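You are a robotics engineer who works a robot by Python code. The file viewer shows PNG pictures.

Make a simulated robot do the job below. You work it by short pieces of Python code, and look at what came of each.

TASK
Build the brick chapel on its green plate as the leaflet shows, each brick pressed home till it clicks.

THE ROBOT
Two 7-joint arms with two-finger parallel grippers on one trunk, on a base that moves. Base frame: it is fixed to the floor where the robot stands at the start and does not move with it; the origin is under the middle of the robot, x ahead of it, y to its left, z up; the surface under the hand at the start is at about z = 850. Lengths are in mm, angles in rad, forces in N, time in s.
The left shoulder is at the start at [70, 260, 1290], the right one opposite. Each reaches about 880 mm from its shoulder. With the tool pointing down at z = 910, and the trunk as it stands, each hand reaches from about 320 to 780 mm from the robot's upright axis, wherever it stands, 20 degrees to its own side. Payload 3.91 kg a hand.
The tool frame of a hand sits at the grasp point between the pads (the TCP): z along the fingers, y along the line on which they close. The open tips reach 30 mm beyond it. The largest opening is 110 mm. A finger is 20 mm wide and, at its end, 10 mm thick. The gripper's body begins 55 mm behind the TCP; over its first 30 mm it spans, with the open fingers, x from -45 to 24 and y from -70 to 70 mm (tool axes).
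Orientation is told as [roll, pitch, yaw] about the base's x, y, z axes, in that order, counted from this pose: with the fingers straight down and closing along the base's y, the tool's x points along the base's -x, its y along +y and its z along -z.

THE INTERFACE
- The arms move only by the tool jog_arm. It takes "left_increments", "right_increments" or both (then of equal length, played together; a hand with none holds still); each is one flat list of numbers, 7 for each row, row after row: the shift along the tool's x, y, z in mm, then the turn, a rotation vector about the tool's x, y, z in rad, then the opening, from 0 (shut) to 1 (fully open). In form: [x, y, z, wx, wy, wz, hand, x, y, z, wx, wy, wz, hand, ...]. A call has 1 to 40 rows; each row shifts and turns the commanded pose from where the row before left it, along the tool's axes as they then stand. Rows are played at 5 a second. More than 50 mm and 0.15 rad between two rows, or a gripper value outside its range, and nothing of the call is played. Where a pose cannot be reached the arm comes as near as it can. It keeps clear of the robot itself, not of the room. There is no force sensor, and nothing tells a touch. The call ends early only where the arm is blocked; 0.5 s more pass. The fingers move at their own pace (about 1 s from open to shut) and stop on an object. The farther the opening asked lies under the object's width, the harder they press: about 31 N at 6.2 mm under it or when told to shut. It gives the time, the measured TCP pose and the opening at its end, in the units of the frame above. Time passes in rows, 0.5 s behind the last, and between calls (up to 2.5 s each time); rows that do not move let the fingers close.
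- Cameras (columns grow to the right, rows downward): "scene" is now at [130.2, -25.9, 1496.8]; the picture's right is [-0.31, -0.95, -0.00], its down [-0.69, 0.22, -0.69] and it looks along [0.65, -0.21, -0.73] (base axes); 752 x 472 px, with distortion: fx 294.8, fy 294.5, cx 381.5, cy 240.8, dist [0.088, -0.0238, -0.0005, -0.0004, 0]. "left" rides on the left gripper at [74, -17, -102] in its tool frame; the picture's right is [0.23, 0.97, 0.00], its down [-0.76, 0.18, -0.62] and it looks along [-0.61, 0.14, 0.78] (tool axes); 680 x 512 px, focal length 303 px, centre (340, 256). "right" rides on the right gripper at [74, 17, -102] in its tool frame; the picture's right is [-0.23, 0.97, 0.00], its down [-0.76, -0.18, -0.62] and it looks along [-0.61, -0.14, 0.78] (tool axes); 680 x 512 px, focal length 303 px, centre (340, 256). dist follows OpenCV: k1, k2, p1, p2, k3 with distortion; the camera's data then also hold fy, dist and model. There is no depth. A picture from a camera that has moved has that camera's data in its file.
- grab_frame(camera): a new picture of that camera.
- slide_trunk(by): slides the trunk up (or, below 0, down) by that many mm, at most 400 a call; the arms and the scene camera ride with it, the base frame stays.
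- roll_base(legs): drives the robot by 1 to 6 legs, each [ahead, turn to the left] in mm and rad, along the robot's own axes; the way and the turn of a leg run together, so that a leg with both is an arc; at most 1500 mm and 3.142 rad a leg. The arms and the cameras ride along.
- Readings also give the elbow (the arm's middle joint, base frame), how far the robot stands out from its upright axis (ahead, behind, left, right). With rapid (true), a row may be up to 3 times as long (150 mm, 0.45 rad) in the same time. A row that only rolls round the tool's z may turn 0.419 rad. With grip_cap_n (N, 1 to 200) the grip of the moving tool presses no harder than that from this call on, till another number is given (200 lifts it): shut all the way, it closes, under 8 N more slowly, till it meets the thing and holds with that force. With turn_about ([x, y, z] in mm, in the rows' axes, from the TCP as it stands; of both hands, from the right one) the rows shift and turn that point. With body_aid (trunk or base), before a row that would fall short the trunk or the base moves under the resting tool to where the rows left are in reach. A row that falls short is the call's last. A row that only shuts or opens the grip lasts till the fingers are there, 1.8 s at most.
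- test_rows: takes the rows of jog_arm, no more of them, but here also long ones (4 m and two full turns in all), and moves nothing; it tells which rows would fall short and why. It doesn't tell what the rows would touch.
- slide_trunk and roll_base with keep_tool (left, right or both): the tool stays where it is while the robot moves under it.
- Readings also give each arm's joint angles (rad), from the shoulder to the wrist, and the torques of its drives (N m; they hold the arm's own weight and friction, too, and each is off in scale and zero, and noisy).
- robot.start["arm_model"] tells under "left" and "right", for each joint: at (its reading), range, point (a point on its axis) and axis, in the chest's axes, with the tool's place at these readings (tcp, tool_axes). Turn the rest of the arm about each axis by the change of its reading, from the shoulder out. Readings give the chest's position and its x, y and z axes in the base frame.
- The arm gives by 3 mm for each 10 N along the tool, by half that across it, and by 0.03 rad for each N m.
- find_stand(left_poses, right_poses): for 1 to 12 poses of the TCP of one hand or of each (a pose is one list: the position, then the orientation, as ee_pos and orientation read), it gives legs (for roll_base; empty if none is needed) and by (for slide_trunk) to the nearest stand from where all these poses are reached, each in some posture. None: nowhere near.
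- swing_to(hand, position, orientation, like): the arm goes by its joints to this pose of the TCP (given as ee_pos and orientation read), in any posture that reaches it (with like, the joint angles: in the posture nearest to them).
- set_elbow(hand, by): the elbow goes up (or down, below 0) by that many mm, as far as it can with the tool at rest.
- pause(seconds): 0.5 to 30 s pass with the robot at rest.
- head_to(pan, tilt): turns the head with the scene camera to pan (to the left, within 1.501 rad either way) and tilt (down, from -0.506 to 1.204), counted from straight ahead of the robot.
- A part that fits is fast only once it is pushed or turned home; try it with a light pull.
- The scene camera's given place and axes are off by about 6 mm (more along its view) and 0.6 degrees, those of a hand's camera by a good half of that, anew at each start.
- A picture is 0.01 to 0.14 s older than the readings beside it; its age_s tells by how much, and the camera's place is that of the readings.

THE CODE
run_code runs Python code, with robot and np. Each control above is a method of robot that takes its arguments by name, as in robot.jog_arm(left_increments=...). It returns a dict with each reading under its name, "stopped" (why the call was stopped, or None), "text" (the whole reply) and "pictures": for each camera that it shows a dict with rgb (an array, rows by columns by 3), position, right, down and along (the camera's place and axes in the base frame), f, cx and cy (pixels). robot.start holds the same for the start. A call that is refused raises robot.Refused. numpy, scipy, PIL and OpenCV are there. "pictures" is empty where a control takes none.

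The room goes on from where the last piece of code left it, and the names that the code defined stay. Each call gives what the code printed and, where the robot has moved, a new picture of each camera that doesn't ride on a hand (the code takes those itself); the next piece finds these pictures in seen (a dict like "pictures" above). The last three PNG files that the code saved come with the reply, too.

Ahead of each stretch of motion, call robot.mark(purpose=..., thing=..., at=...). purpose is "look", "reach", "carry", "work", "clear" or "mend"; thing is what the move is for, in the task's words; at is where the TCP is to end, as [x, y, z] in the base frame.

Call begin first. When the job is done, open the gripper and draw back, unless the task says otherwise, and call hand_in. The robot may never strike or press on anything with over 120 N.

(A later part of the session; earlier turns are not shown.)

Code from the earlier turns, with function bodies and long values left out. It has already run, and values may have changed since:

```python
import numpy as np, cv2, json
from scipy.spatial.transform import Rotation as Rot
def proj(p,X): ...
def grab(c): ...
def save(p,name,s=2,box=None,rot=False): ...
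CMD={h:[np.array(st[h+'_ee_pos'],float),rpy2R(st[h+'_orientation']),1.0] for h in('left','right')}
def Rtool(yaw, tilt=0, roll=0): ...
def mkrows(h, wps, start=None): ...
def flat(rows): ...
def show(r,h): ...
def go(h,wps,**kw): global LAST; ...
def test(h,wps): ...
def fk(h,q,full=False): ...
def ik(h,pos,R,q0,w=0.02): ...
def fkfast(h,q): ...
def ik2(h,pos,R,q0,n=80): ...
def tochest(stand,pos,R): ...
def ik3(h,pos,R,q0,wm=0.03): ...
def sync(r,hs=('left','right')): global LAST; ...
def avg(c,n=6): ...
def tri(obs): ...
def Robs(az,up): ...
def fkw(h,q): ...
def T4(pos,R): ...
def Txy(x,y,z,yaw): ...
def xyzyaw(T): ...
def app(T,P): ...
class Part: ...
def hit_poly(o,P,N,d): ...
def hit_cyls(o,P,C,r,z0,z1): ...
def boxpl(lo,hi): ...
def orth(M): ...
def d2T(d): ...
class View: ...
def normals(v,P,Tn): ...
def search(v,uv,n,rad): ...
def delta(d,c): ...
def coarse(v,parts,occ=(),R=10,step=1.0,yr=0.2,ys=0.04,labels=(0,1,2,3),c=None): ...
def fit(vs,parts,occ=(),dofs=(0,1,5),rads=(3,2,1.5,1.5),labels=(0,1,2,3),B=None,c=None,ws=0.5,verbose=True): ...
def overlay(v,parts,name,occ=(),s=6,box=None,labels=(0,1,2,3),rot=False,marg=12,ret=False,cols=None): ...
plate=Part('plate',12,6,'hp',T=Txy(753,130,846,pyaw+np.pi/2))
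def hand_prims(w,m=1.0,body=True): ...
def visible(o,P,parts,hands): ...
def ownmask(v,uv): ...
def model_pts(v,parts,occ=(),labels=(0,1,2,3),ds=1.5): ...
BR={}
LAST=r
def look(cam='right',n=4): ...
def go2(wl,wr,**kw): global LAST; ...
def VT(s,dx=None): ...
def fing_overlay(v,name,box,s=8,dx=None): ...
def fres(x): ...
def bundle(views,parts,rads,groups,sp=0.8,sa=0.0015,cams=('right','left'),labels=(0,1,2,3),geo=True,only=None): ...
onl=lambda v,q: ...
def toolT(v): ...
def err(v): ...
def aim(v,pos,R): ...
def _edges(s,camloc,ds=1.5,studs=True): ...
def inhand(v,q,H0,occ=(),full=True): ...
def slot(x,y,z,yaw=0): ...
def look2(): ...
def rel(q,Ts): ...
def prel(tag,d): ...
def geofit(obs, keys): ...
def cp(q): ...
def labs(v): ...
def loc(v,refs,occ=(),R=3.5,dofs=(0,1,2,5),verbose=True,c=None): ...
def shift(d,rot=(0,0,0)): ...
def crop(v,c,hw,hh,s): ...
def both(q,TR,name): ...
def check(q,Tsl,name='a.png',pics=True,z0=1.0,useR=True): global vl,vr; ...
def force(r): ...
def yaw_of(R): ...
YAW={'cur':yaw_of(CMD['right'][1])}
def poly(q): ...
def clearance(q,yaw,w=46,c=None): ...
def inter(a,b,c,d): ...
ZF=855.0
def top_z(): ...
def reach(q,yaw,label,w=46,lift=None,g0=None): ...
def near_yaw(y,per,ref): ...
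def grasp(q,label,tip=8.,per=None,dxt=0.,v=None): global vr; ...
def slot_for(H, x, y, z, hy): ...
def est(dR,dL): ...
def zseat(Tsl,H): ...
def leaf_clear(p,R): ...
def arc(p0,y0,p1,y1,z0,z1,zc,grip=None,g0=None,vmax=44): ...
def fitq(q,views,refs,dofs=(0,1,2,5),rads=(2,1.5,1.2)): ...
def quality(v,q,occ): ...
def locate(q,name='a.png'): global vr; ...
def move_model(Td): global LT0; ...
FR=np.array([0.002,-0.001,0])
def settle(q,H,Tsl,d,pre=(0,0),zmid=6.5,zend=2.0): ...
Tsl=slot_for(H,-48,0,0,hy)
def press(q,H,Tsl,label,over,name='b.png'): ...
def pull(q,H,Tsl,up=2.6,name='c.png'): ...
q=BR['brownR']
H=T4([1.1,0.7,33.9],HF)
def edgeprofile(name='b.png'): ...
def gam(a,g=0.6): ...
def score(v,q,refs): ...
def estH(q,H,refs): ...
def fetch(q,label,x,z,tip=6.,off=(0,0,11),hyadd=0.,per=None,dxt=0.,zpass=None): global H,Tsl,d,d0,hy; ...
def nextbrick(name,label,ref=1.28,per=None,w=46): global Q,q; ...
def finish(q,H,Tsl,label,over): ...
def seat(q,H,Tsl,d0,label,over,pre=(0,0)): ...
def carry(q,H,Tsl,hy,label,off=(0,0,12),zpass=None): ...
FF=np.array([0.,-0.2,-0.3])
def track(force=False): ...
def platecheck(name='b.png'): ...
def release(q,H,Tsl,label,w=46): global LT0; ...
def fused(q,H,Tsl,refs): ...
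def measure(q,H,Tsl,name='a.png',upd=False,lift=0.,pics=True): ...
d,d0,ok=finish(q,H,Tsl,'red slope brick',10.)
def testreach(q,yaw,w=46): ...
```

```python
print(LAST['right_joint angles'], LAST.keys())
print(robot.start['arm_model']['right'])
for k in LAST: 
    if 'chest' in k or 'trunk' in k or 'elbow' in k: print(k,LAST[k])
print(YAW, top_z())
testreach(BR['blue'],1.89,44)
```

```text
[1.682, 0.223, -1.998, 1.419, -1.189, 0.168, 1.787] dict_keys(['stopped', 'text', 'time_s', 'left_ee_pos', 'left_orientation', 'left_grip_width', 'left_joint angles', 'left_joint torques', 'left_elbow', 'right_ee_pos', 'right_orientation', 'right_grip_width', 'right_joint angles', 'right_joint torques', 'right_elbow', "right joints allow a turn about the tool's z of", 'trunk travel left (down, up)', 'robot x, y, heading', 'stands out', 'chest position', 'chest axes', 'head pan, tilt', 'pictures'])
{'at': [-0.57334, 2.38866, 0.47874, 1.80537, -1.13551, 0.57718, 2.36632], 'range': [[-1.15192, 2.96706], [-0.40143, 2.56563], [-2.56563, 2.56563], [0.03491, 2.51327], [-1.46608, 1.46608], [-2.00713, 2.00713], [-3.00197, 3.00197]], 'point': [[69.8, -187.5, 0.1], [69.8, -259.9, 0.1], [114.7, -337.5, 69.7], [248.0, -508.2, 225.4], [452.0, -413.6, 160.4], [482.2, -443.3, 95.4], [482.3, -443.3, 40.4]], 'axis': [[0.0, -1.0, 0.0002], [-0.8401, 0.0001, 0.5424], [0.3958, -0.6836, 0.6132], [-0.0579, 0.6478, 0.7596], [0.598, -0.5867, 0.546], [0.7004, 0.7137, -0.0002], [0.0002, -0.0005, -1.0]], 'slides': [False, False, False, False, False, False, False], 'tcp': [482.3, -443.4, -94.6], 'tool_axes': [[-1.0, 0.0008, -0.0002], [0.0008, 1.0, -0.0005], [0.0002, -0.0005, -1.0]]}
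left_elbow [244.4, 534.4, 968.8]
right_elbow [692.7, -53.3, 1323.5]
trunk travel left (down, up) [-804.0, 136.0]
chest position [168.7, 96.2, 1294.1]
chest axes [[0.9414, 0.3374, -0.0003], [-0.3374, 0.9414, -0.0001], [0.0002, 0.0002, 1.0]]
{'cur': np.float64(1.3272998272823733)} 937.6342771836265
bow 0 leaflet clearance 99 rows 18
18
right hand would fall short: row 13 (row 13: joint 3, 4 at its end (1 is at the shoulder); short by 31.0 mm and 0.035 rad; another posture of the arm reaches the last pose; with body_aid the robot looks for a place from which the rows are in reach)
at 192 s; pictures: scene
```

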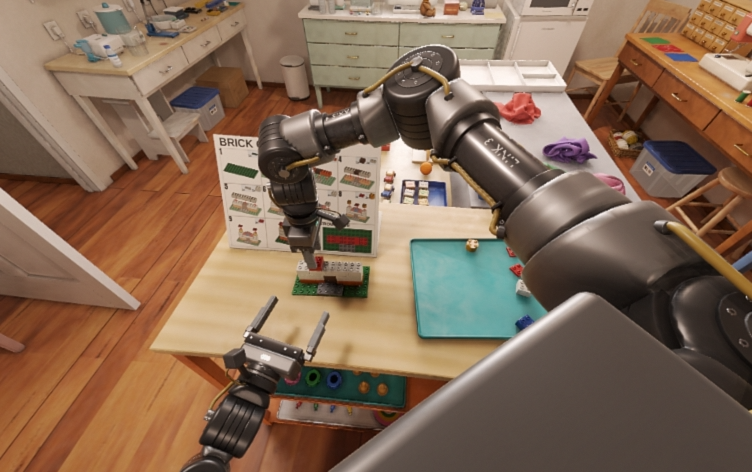

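```python
def bez(p0,y0,p1,y1,c1,c2,grip=None,vmax=46,nmin=4):
    P=np.array([p0,c1,c2,p1],float); t=np.linspace(0,1,400)[:,None]
    C=(1-t)**3*P[0]+3*(1-t)**2*t*P[1]+3*(1-t)*t**2*P[2]+t**3*P[3]
    S=np.r_[0,np.cumsum(np.linalg.norm(np.diff(C,axis=0),axis=1))]; D=S[-1]
    n=int(max(nmin,np.ceil(1.35*D/vmax)+1,np.ceil(1.35*abs(y1-y0)/0.135)+1))
    vel=np.minimum(1,np.minimum((np.arange(n)+.6)/(0.27*n),(n-np.arange(n)-.4)/(0.27*n))); s=np.r_[0,np.cumsum(vel)]/vel.sum()
    return [(np.array([np.interp(si*D,S,C[:,k]) for k in range(3)]),Rtool(y0+(y1-y0)*si),grip,49.5) for si in s[1:]]
def tw(w,start=None):
    rows,end=mkrows('right',w); print(len(rows),'leaf',round(min(leaf_clear(x[0],x[1]) for x in w if x[0] is not None and x[1] is not None)),robot.test_rows(right_increments=flat(rows))['text'])
qb=BR['blue']; p0=CMD['right'][0].copy(); p1=np.r_[qb.T[:2,3],ZF+19.1+4.5+30+10]
for c2 in ([620,-230,945],[660,-240,945],[690,-260,940]):
    w=bez(p0,YAW['cur'],p1,0.32,[740,40,1010],c2,grip=44/110)
    tw(w)
print(np.round([x[0] for x in w]))
```

```text
17 leaf 96 every row is in reach
17 leaf 91 every row is in reach
17 leaf 85 every row is in reach
[[ 754.  157.  977.]
 [ 752.  142.  980.]
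 [ 749.  118.  983.]
 [ 743.   85.  985.]
 [ 736.   43.  984.]
 [ 726.    1.  981.]
 [ 716.  -40.  977.]
 [ 703.  -81.  971.]
 [ 688. -121.  964.]
 [ 671. -159.  957.]
 [ 651. -196.  949.]
 [ 627. -230.  940.]
 [ 597. -260.  932.]
 [ 570. -279.  926.]
 [ 548. -290.  922.]
 [ 534. -294.  919.]
 [ 529. -295.  919.]]
at 192 s; pictures: scene
```

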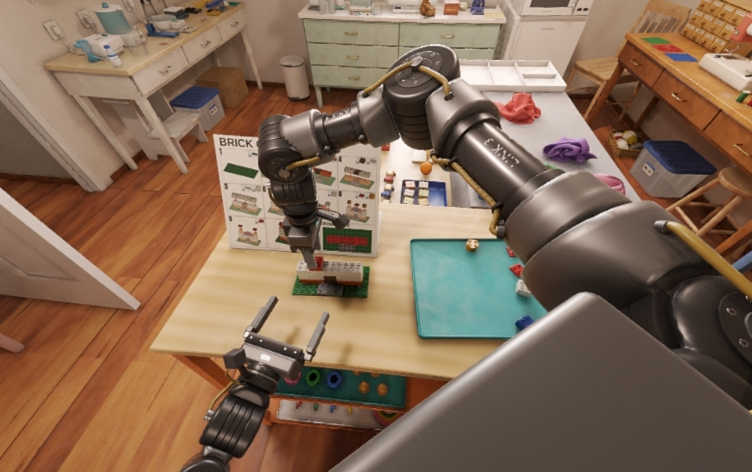

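```python
q=BR['blue']; robot.mark(purpose='reach',thing='blue brick',at=[*p1[:2],ZF+42])
r=go('right',bez(p0,YAW['cur'],p1,0.32,[740,40,1010],[660,-240,945],grip=44/110)); YAW['cur']=0.32
Q=locate(q); print(LAST['right_joint angles'],xyzyaw(q.T)); platecheck(); print(clearance(q,near_yaw(xyzyaw(q.T)[3],np.pi/2,0.32),44))
```

```text
right t 195.5 pos [530.4, -293.2, 920.2] ori [0.002, -0.004, 0.316] w 44.6 stopped None | meas-cmd [1.46 2.08 1.6 ] [0.0032, -0.0032, -0.004]
tool(cam)-cmd [0.29 1.78 1.53] [0.0026, -0.0014, -0.0055]
fit blue xyz [ 530.57 -292.52  852.08] yaw 0.3101 n 271 w 144 rms 0.19 sd [0.1  0.03 0.19 0.06]
moved [ 1.62  2.76 -2.92] quality 0.83
[1.555, 1.688, -2.114, 2.365, -1.154, -0.387, 2.194] [ 530.57 -292.52  852.08    0.31]
loc left shift [0.63 0.91 0.29] rot [0.  0.  1.9] rms 0.28
left cam minus model [-0.18  2.4   0.27] quality {'white26': 0.65, 'white22b': 0.56, 'slopeL': 0.76}
plate off model [-0.58  0.9  -0.  ] 0.0027
((53.8, 'white22c'), -0.4)
at 195 s; pictures: scene, a.png, b.png
```

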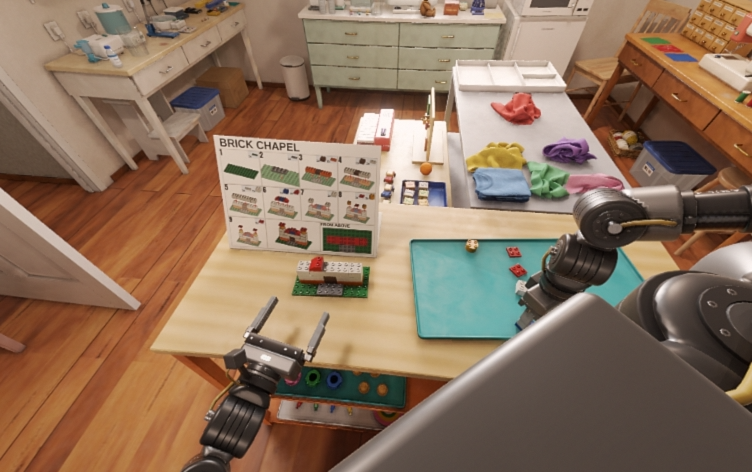

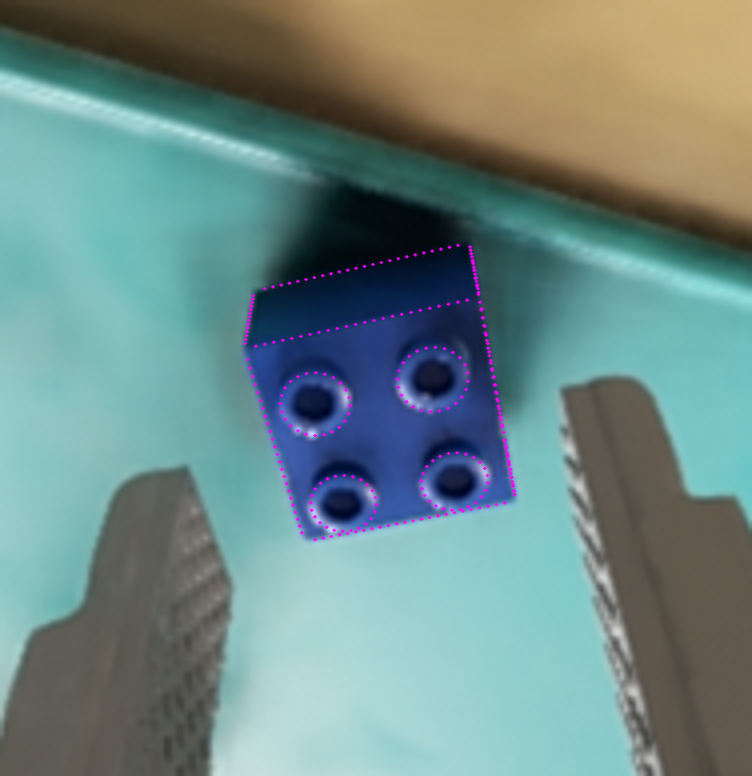

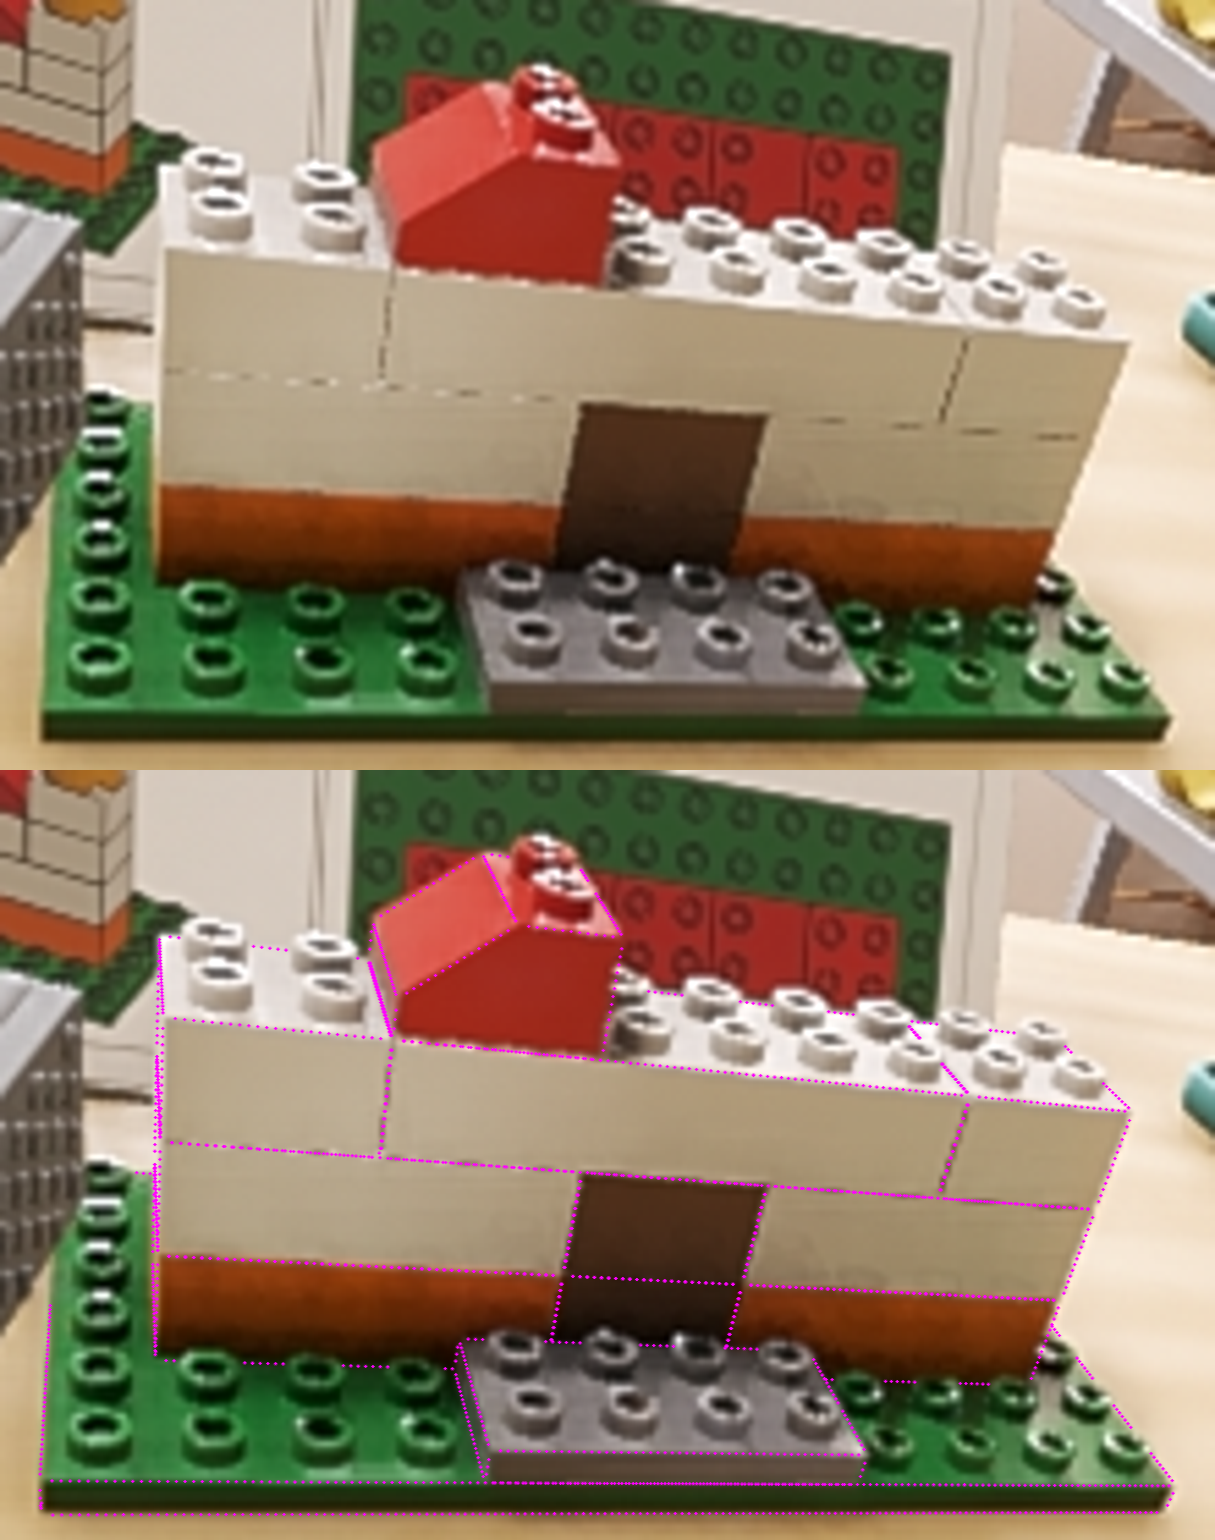

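```python
def carry2(q,H,Tsl,hy,label,off,c1,zpass=None,c2=None):
    Tt=Tsl@np.linalg.inv(H); pt=Tt[:3,3]; y1=near_yaw(yaw_of(Tt[:3,:3]),2*np.pi,hy)
    p1=pt+plate.T[:3,:3]@np.array(off,float)-FF; p0=CMD['right'][0].copy(); hz=H[2,3]
    z0=ZF+19.1+4.5+hz+8; z1=max((top_z() if zpass is None else zpass)+hz+8,p1[2]+10)
    a=np.r_[p0[:2],z0]; b=np.r_[p1[:2],z1]
    c2=b+plate.T[:3,:3]@np.array([-130,0,28]) if c2 is None else c2
    w=[(a,None,None,25)]+bez(a,YAW['cur'],b,y1,c1,c2)+[(p1,Rot.from_rotvec(-FR).as_matrix()@Rtool(y1),None,12)]
    rows,_=mkrows('right',w); t=robot.test_rows(right_increments=flat(rows))['text']; print(len(rows),t,'leaf',round(min(leaf_clear(x[0],x[1]) for x in w[1:])))
    assert 'every row' in t
    robot.mark(purpose='carry',thing=label,at=pt.tolist())
    r=go('right',w+[(None,None,None,5,1)]); YAW['cur']=y1
    return r
H=grasp(q,'blue brick',13.5); print(LAST['right_grip_width'],H[:3,3])
assert 29<LAST['right_grip_width']<33
hy=xyzyaw(plate.T)[3]; Tsl=slot_for(H,0,0,57.6,hy)
carry2(q,H,Tsl,hy,'blue brick',(-5,0,11),[660,-240,955],zpass=919)
d,d0,H=measure(q,H,Tsl,upd=True)
```

```text
right t 197.1 pos [530.7, -293.8, 894.0] ori [-0.003, 0.002, 0.316] w 30.4 stopped None | meas-cmd [ 0.58  0.02 -0.05] [-0.0008, -0.0004, 0.0004]
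tool(cam)-cmd [0.26 0.36 0.25] [-0.0039, 0.0007, -0.0015]
in hand [-0.4   0.48 40.9 ] rot [-0.0001, 0.0001, 0.0136] rms 0.29
30.4 [-0.4   0.48 40.9 ]
19 every row is in reach leaf 89
right t 201.3 pos [747.4, 126.7, 967.4] ori [0.001, -0.002, 1.327] w 30.4 stopped None | meas-cmd [ 1.46 -0.73  1.27] [0.0042, -0.0005, -0.005]
tool(cam)-cmd [ 1.23 -0.48  1.33] [0.0057, -0.0014, -0.0075]
loc right shift [ 0.27 -0.23  0.29] rot [ 3.4 -1.5  2.1] rms 0.29
loc left shift [-0.09 -0.09  0.17] rot [ 0.   0.  -1.3] rms 0.29
H grasp [-0.4   0.62 40.9 ] search [ 1.1   0.62 38.4 ] fit [ 1.1   0.62 38.68]
by hand  d(left,front,up) -5.87 -0.82 14.58  rot mrad 1.2 0.1 -9.5
both     d(left,front,up) -5.70 -0.23 14.76  rot mrad 1.2 0.1 -6.0
plate lift R 0.3 L 0.2 quality plate 0.64 brick R 0.49 L 0.59
left only x -5.94 z 14.61  =>  d(left,front,up) -5.83 -0.82 14.63  rot mrad 1.2 0.1 -9.5
at 201 s; pictures: scene, a.png
```

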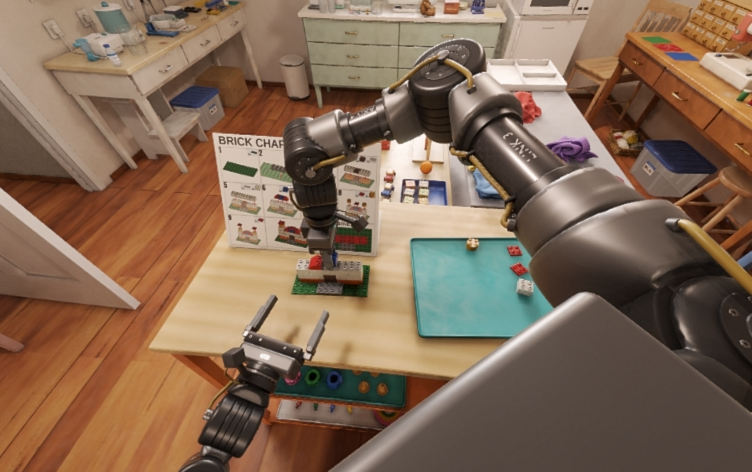

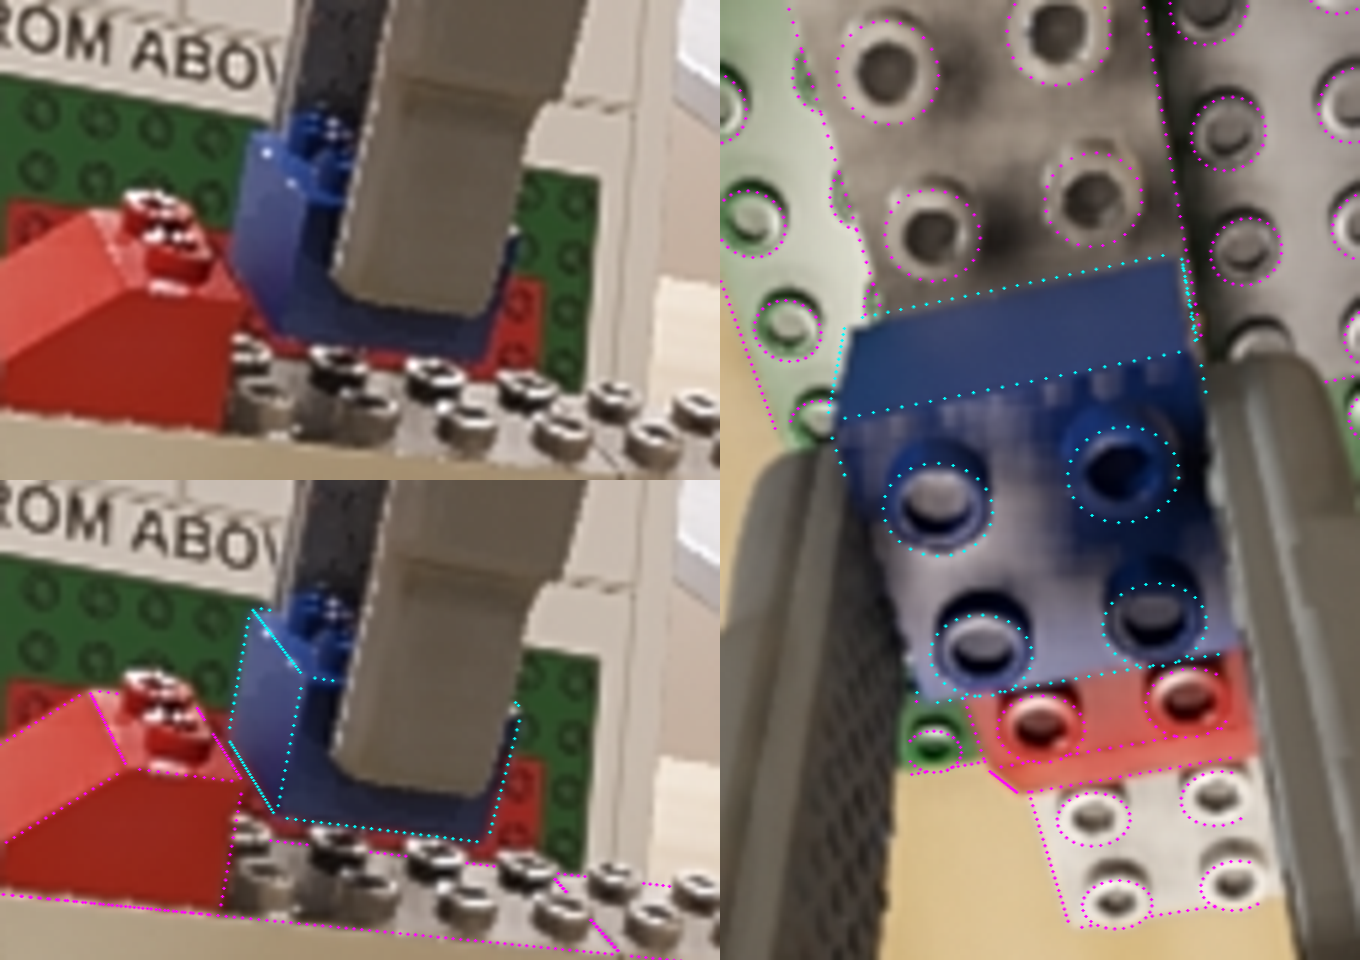

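```python
d,d0,ok=seat(q,H,Tsl,d0,'blue brick',10.,pre=(-0.5,0)); print(ok)
```

```text
--- above the studs
right t 202.6 pos [748.9, 133.1, 959.1] ori [0.001, -0.002, 1.339] w 30.4 stopped None | meas-cmd [ 2.33 -0.04  1.7 ] [0.0042, -0.0005, -0.0025]
tool(cam)-cmd [ 2.18 -0.93  1.73] [0.0025, -0.0007, -0.006]
loc right shift [ 1.43 -1.09  0.66] rot [ 1.7 -0.4 -0. ] rms 0.29
loc left shift [-0.05 -0.02  0.12] rot [ 0.   0.  -0.9] rms 0.29
by hand  d(left,front,up) -0.15 0.32 5.85  rot mrad 0.4 1.3 3.6
both     d(left,front,up) 0.45 0.66 5.77  rot mrad 0.4 1.3 17.7
plate lift R 0.7 L 0.1 quality plate 0.62 brick R 0.50 L 0.74
left only x 0.18 z 5.66  =>  d(left,front,up) 0.24 0.32 5.71  rot mrad 0.4 1.3 3.6
--- onto the studs
right t 203.7 pos [748.1, 133.3, 957.0] ori [0.0, -0.001, 1.336] w 30.4 stopped None | meas-cmd [1.34 0.42 2.91] [0.003, -0.0012, -0.0055]
tool(cam)-cmd [0.31 0.45 2.29] [0.0005, -0.0008, -0.0048]
loc right shift [-0.65  0.08 -0.15] rot [-0.9 -0.4  4.9] rms 0.28
loc left shift [ 0.11  0.24 -0.11] rot [0.  0.  2.1] rms 0.28
by hand  d(left,front,up) -0.33 -0.15 3.93  rot mrad 0.5 0.9 -0.2
both     d(left,front,up) 0.27 0.18 3.67  rot mrad 0.5 0.9 4.3
plate lift R -0.1 L -0.1 quality plate 0.64 brick R 0.52 L 0.73
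left only x 0.11 z 3.60  =>  d(left,front,up) 0.13 -0.15 3.67  rot mrad 0.5 0.9 -0.2
--- press
right t 204.7 pos [748.6, 132.5, 953.1] ori [-0.003, 0.002, 1.335] w 30.4 stopped None | meas-cmd [ 1.84 -0.38 10.49] [-0.0006, -0.0034, -0.0065]
[14.46, -0.4, 3.12, -0.91] [0.49 0.01 0.23]
tool(cam)-cmd [ 0.51  0.66 11.32] [-0.0004, -0.0036, -0.0079]
loc right shift [-0.53  0.42  1.03] rot [1.4 2.1 6.5] rms 0.27
loc left shift [ 1.67  0.44 -1.14] rot [0.  0.  2.3] rms 0.28
by hand  d(left,front,up) -0.34 -0.18 0.29  rot mrad -5.5 2.6 -4.9
both     d(left,front,up) 0.21 0.17 0.39  rot mrad -5.5 2.6 4.4
plate lift R 1.0 L -1.1 quality plate 0.60 brick R 0.48 L 0.85
left only x -0.04 z 0.27  =>  d(left,front,up) 0.10 -0.18 0.28  rot mrad -5.5 2.6 -4.9
--- pull
right t 205.7 pos [750.0, 133.6, 954.4] ori [0.001, 0.0, 1.339] w 30.4 stopped None | meas-cmd [ 3.24  0.72 -0.81] [0.0022, -0.0, -0.0025]
tool(cam)-cmd [ 1.81 -0.55 -0.79] [0.0002, 0.0006, -0.004]
loc right shift [ 0.44 -0.71 -0.63] rot [2.2 5.  9.7] rms 0.28
loc left shift [-0.82  0.66 -0.67] rot [0.  0.  4.8] rms 0.26
by hand  d(left,front,up) -0.35 -0.16 0.25  rot mrad -4.2 3.1 -4.2
both     d(left,front,up) 0.26 0.20 0.23  rot mrad -4.2 3.1 5.0
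plate lift R 1.6 L 1.5 quality plate 0.61 brick R 0.46 L 0.76
left only x 0.02 z 0.10  =>  d(left,front,up) 0.12 -0.16 0.15  rot mrad -4.2 3.1 -4.2
True
at 206 s; pictures: scene, c.png
```

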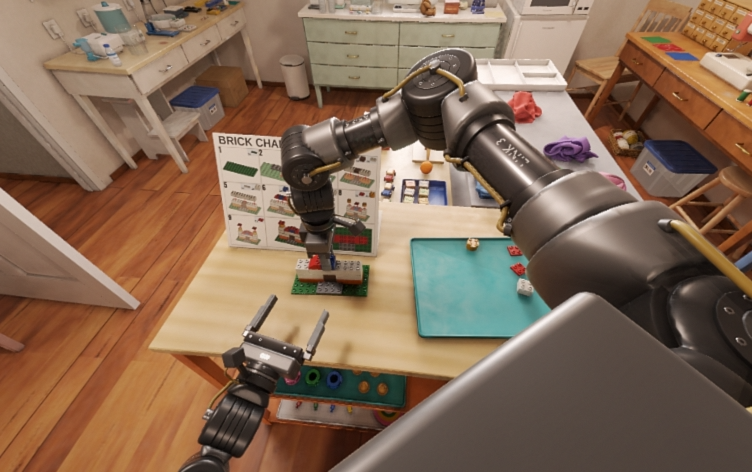

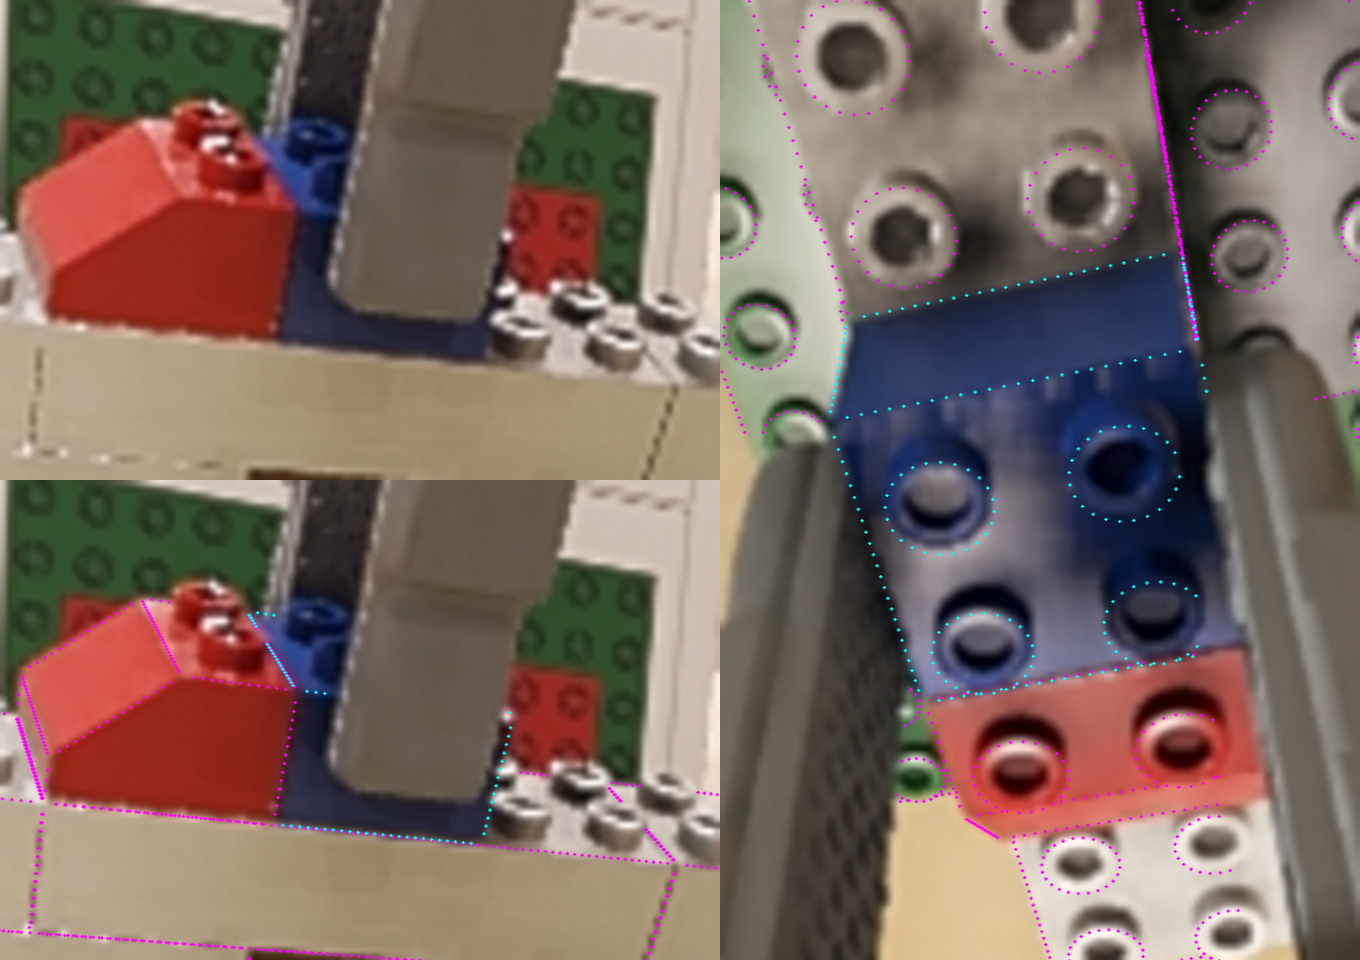

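```python
release(q,H,Tsl,'blue brick')
q=BR['slopeR']; print(xyzyaw(q.T)); y=near_yaw(xyzyaw(q.T)[3],np.pi,3.87); print(y,clearance(q,y,44),clearance(q,y,40))
p0=CMD['right'][0].copy(); p1=np.r_[q.T[:2,3],ZF+19.1+4.5+30+10]
w=bez(p0,YAW['cur'],p1,y,[735,0,1010],[660,-330,965],grip=44/110); tw(w); print(np.round([x[0] for x in w]).tolist())
```

```text
right t 207.2 pos [750.0, 133.2, 976.2] ori [0.001, 0.001, 1.338] w 46.5 stopped None | meas-cmd [3.24 0.32 0.57] [0.0013, 0.0002, -0.0035]
plate now [747.3509, 131.9743, 850.1343, 1.3238]
[ 498.99 -463.8   855.      0.72]
3.8643296121802018 ((70.9, 'redpC'), -5.1) ((72.6, 'redpC'), -3.5)
27 leaf 88 every row is in reach
[[747.0, 130.0, 976.0], [746.0, 123.0, 978.0], [745.0, 111.0, 980.0], [742.0, 95.0, 983.0], [739.0, 75.0, 985.0], [735.0, 49.0, 987.0], [729.0, 20.0, 988.0], [722.0, -13.0, 988.0], [715.0, -45.0, 987.0], [706.0, -78.0, 985.0], [697.0, -110.0, 983.0], [687.0, -142.0, 980.0], [676.0, -173.0, 977.0], [665.0, -204.0, 973.0], [652.0, -235.0, 969.0], [639.0, -265.0, 964.0], [624.0, -295.0, 959.0], [609.0, -324.0, 954.0], [592.0, -352.0, 948.0], [574.0, -380.0, 942.0], [557.0, -404.0, 936.0], [541.0, -423.0, 931.0], [527.0, -438.0, 927.0], [515.0, -450.0, 923.0], [506.0, -457.0, 921.0], [501.0, -462.0, 919.0], [499.0, -464.0, 919.0]]
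at 207 s; pictures: scene
```

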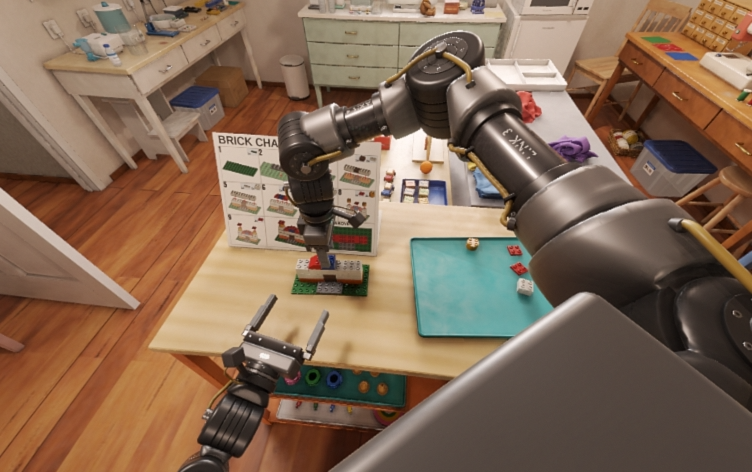

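```python
robot.mark(purpose='reach',thing='red slope brick',at=[*p1[:2],ZF+42])
r=go('right',w); YAW['cur']=y
Q=locate(q); print(LAST['right_joint angles'],xyzyaw(q.T)); platecheck(); print(clearance(q,near_yaw(xyzyaw(q.T)[3],np.pi,y),44))
```

```text
right t 212.9 pos [498.9, -462.6, 918.9] ori [-0.003, 0.0, -2.418] w 44.2 stopped None | meas-cmd [-0.09  1.2   0.3 ] [0.0022, 0.002, 0.0009]
tool(cam)-cmd [-1.16  0.76  0.19] [0.0037, 0.0003, 0.001]
fit slopeR xyz [ 498.57 -463.73  852.95] yaw 0.7153 n 214 w 113 rms 0.23 sd [0.11 0.07 0.26 0.08]
moved [-0.42  0.07 -2.05] quality 0.73
[1.484, 2.061, -1.972, 1.976, -1.112, -0.141, -2.079] [ 498.57 -463.73  852.95    0.72]
loc left shift [-0.26  0.96  0.19] rot [0.  0.  2.3] rms 0.28
left cam minus model [1.17 3.57 1.62] quality {'white22b': 0.54, 'slopeL': 0.73, 'blue': 0.73}
plate off model [0.77 2.07 0.  ] 0.0052
model moved to [748.125, 134.049, 850.134, 1.329]
((71.0, 'redpC'), -5.4)
at 213 s; pictures: scene, a.png, b.png
```

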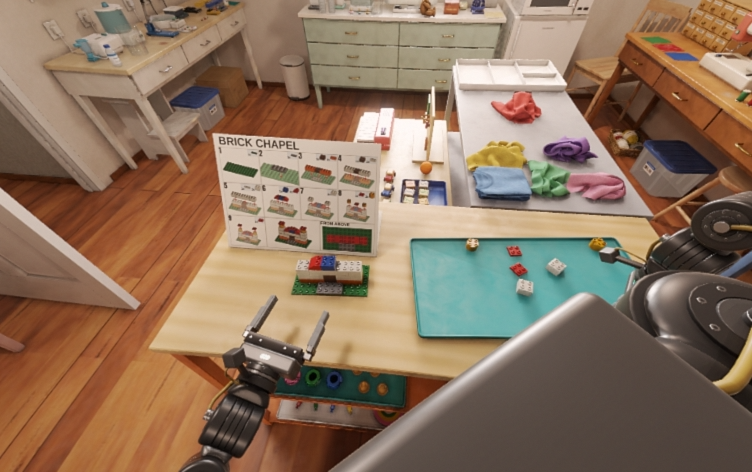

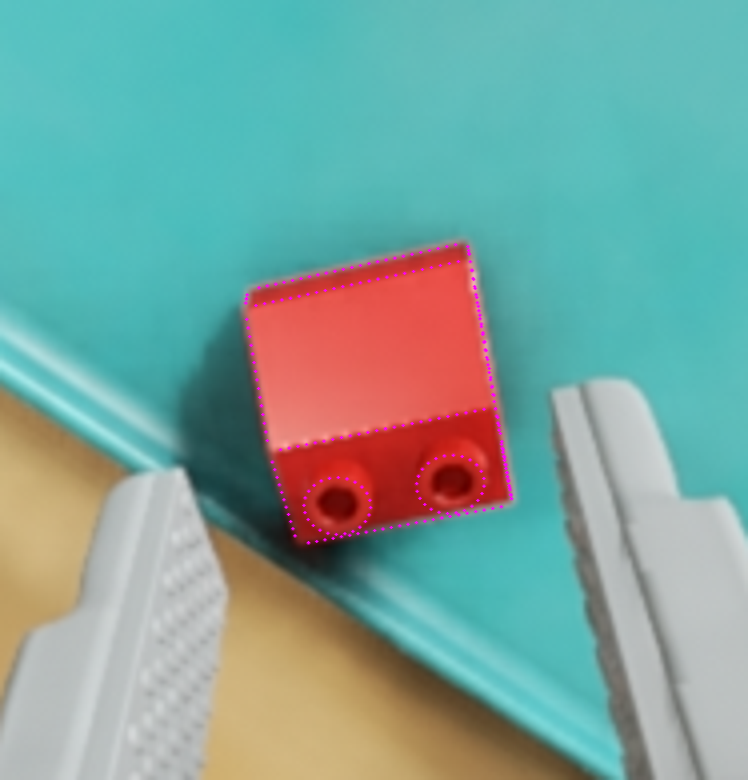

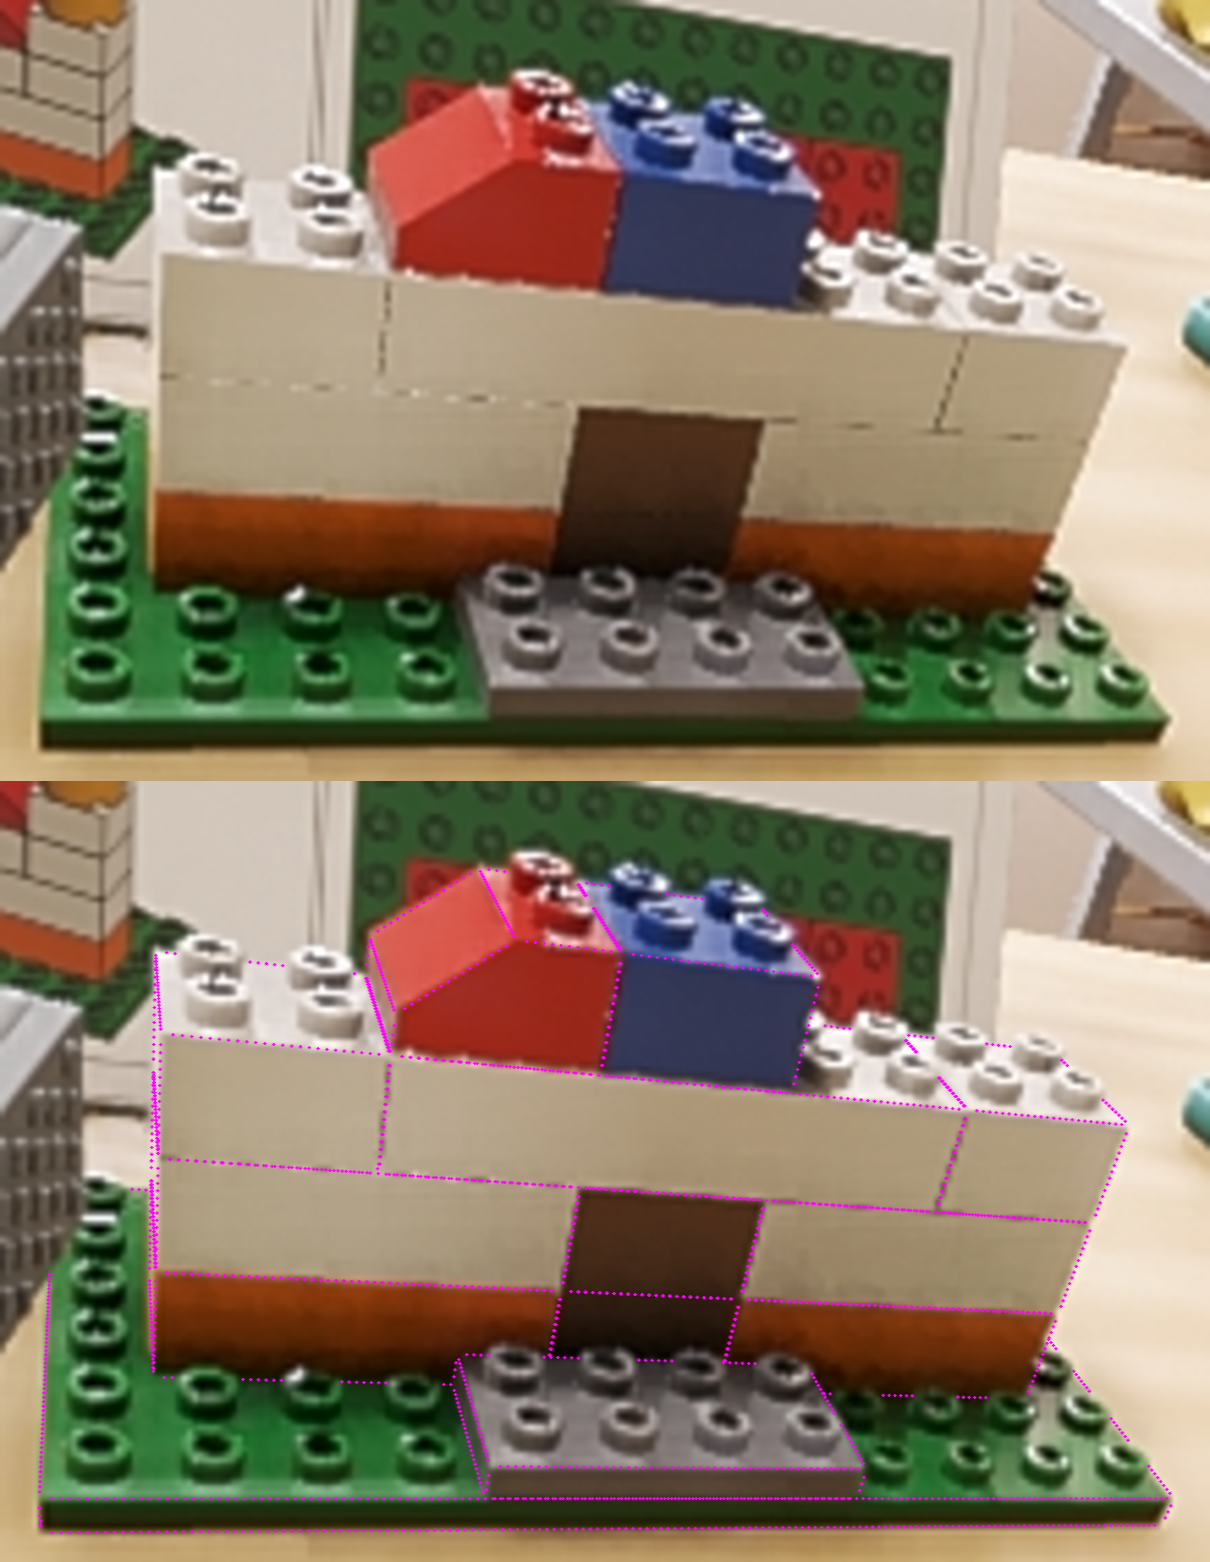

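```python
H=grasp(q,'red slope brick',12.8); print(LAST['right_grip_width'],H[:3,3])
assert 29<LAST['right_grip_width']<33
hy=xyzyaw(plate.T)[3]; Tsl=slot_for(H,-32,0,57.6,hy)
print((np.linalg.inv(plate.T)@Tsl).round(2), (np.linalg.inv(plate.T)@BR['slopeL'].T).round(2))
assert (np.linalg.inv(plate.T)@Tsl)[0,0]*(np.linalg.inv(plate.T)@BR['slopeL'].T)[0,0]<-0.9
carry2(q,H,Tsl,hy,'red slope brick',(-5,0,11),[650,-340,975],zpass=919)
d,d0,H=measure(q,H,Tsl,upd=True)
```

```text
right t 214.4 pos [500.0, -463.5, 895.5] ori [0.001, -0.003, -2.426] w 30.5 stopped None | meas-cmd [-0.06  1.37 -0.07] [0.001, 0.0019, 0.0012]
tool(cam)-cmd [-1.27  0.97 -0.37] [0.0024, 0.001, -0.0017]
in hand [-0.56  0.41 43.46] rot [-0.0, 0.0, -0.0045] rms 0.26
30.5 [-0.56  0.41 43.46]
[[ -1.    0.    0.  -32. ]
 [ -0.   -1.    0.   -0. ]
 [  0.    0.    1.   63.8]
 [  0.    0.    0.    1. ]] [[ 1.   0.   0.  32. ]
 [ 0.   1.   0.  -0. ]
 [ 0.   0.   1.  63.8]
 [ 0.   0.   0.   1. ]]
30 every row is in reach leaf 89
right t 221.1 pos [740.8, 98.2, 970.2] ori [0.0, 0.001, 1.324] w 30.5 stopped None | meas-cmd [1.28 0.51 1.5 ] [0.001, -0.0008, -0.0005]
tool(cam)-cmd [0.08 0.51 0.71] [0.0014, 0.0006, -0.0036]
loc right shift [-1.3  -0.59  0.88] rot [-0.5  1.5 -0.1] rms 0.27
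loc left shift [ 0.09  0.02 -0.01] rot [0.  0.  0.6] rms 0.28
H grasp [-0.56  0.62 43.46] search [ 0.94  0.62 40.96] fit [ 0.9   0.62 41.17]
by hand  d(left,front,up) -4.96 -0.65 13.39  rot mrad 0.1 0.1 -3.4
both     d(left,front,up) -4.89 -0.34 13.36  rot mrad 0.1 0.1 -15.8
plate lift R 0.9 L -0.0 quality plate 0.64 brick R 0.70 L 0.53
left only x -5.80 z 14.46  =>  d(left,front,up) -5.67 -0.65 14.30  rot mrad 0.1 0.1 -3.4
at 221 s; pictures: scene, a.png
```

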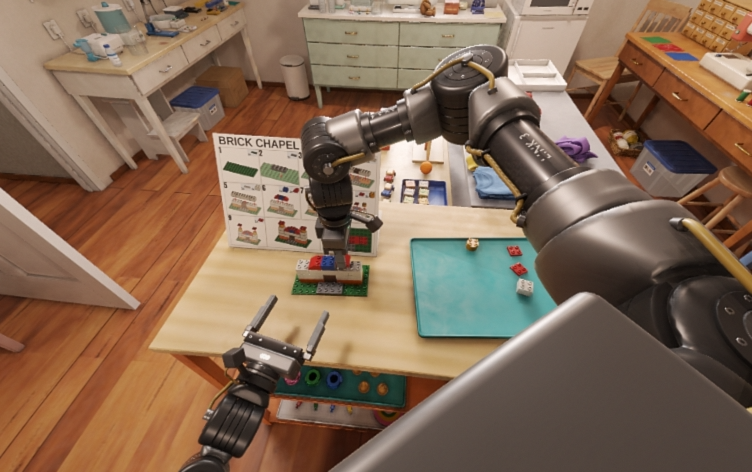

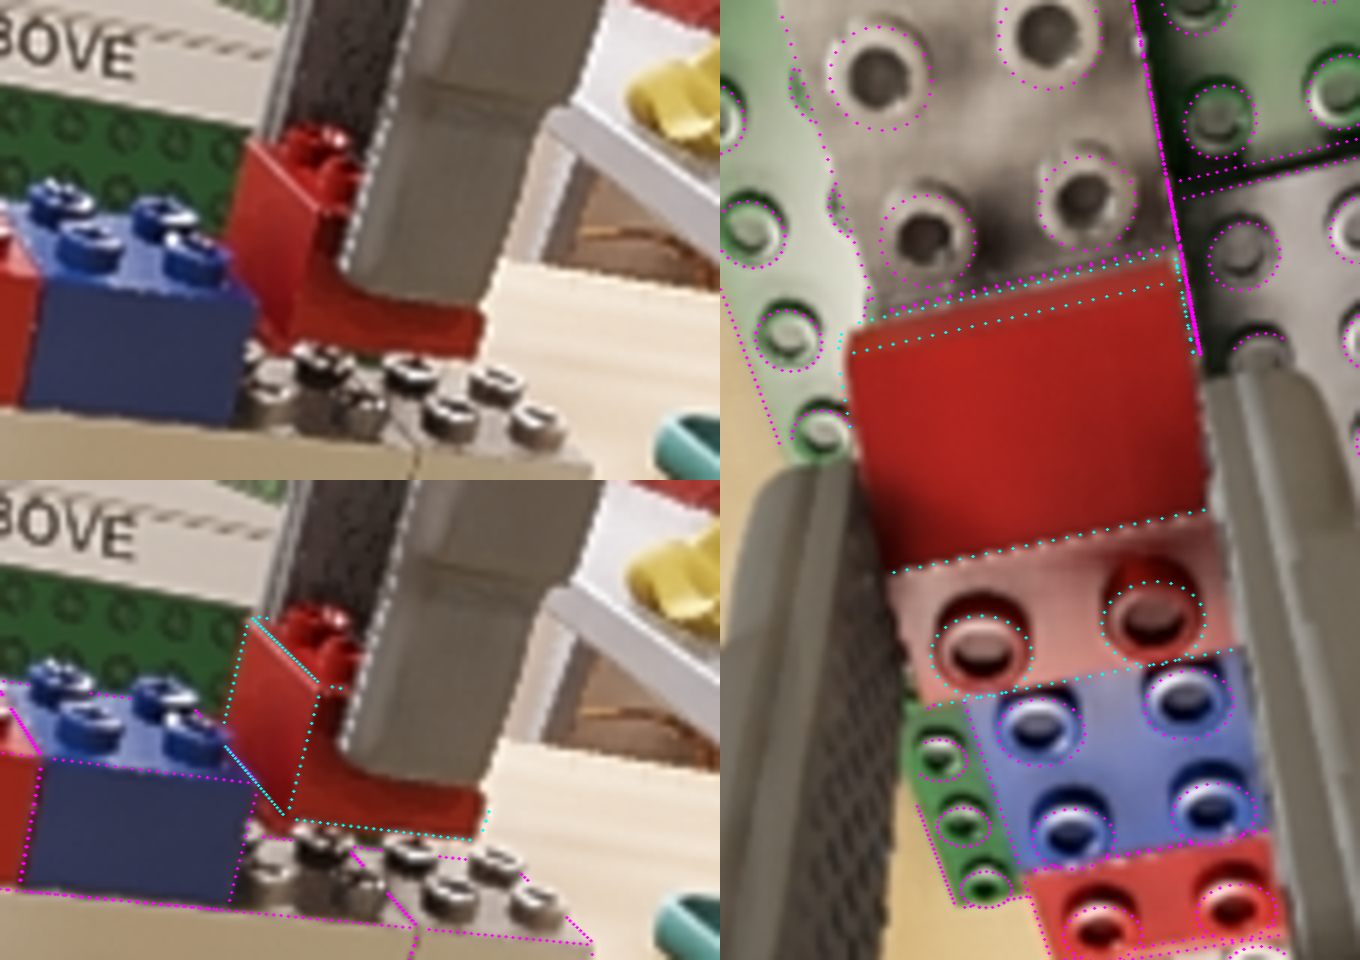

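```python
d,d0,ok=seat(q,H,Tsl,d0,'red slope brick',10.,pre=(-0.5,0)); print(ok)
```

```text
--- above the studs
right t 222.4 pos [740.9, 104.4, 960.8] ori [0.002, 0.001, 1.324] w 30.5 stopped None | meas-cmd [0.69 1.2  0.5 ] [0.0015, 0.0012, -0.0039]
tool(cam)-cmd [0.23 0.99 0.02] [0.0028, 0.0, -0.0052]
loc right shift [-1.04  0.57 -0.49] rot [ 2.  -0.1 -1.3] rms 0.29
loc left shift [-0.38  1.53  0.17] rot [ 0.   0.  -0.5] rms 0.27
by hand  d(left,front,up) 0.13 -0.18 5.77  rot mrad 0.8 1.4 -0.4
both     d(left,front,up) 0.08 0.15 6.10  rot mrad 0.8 1.4 2.9
plate lift R -0.6 L 0.2 quality plate 0.63 brick R 0.77 L 0.69
left only x -0.26 z 5.99  =>  d(left,front,up) -0.01 -0.18 5.98  rot mrad 0.8 1.4 -0.4
--- onto the studs
right t 223.5 pos [741.4, 104.5, 957.6] ori [0.001, -0.003, 1.323] w 30.5 stopped None | meas-cmd [1.33 1.26 0.89] [0.0052, -0.0008, -0.0049]
tool(cam)-cmd [1.02 0.89 2.08] [0.003, -0.0019, -0.0045]
loc right shift [-0.31  0.26  0.7 ] rot [ 3.6 -2.4 -0.6] rms 0.28
loc left shift [ 0.12  1.44 -0.07] rot [ 0.   0.  -0.1] rms 0.27
by hand  d(left,front,up) 0.52 -0.21 3.11  rot mrad 0.9 2.9 -0.5
both     d(left,front,up) 0.58 -0.02 3.23  rot mrad 0.9 2.9 -10.5
plate lift R 0.6 L -0.1 quality plate 0.64 brick R 0.76 L 0.74
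left only x 0.32 z 3.17  =>  d(left,front,up) 0.53 -0.21 3.15  rot mrad 0.9 2.9 -0.5
--- press
right t 224.5 pos [742.2, 103.7, 954.7] ori [-0.001, -0.005, 1.323] w 30.5 stopped None | meas-cmd [2.13 0.46 9.59] [0.0066, -0.0032, -0.0049]
[14.24, -0.49, 4.07, -0.31] [0.47 0.01 0.25]
tool(cam)-cmd [-0.26  0.68  8.76] [0.0046, -0.0034, -0.004]
loc right shift [-1.53  0.04 -0.78] rot [ 1.2 -2.2  0.1] rms 0.28
loc left shift [ 1.19  1.78 -0.76] rot [0.  0.  1.2] rms 0.28
by hand  d(left,front,up) 0.43 -0.20 -0.41  rot mrad 0.1 -1.4 -0.7
both     d(left,front,up) 0.36 0.04 -0.16  rot mrad 0.1 -1.4 -10.9
plate lift R -0.8 L -0.8 quality plate 0.64 brick R 0.77 L 0.49
left only x 0.01 z -0.12  =>  d(left,front,up) 0.34 -0.20 -0.14  rot mrad 0.1 -1.4 -0.7
--- pull
right t 225.6 pos [742.6, 103.6, 958.1] ori [0.0, 0.003, 1.324] w 30.5 stopped None | meas-cmd [2.53 0.36 0.39] [-0.0009, -0.0003, -0.0039]
tool(cam)-cmd [-0.12  0.93 -0.83] [0.0007, 0.0001, -0.0054]
loc right shift [-1.63 -0.09 -0.15] rot [-1.1 -0.  -1.2] rms 0.28
loc left shift [ 0.44  1.34 -0.12] rot [0.  0.  4.6] rms 0.28
by hand  d(left,front,up) 0.48 -0.18 -0.32  rot mrad 1.1 0.5 -0.8
both     d(left,front,up) 0.37 0.03 -0.01  rot mrad 1.1 0.5 -8.6
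plate lift R 2.1 L 2.1 quality plate 0.62 brick R 0.80 L 0.51
left only x 0.34 z -0.02  =>  d(left,front,up) 0.49 -0.18 -0.08  rot mrad 1.1 0.5 -0.8
True
at 226 s; pictures: scene, c.png
```

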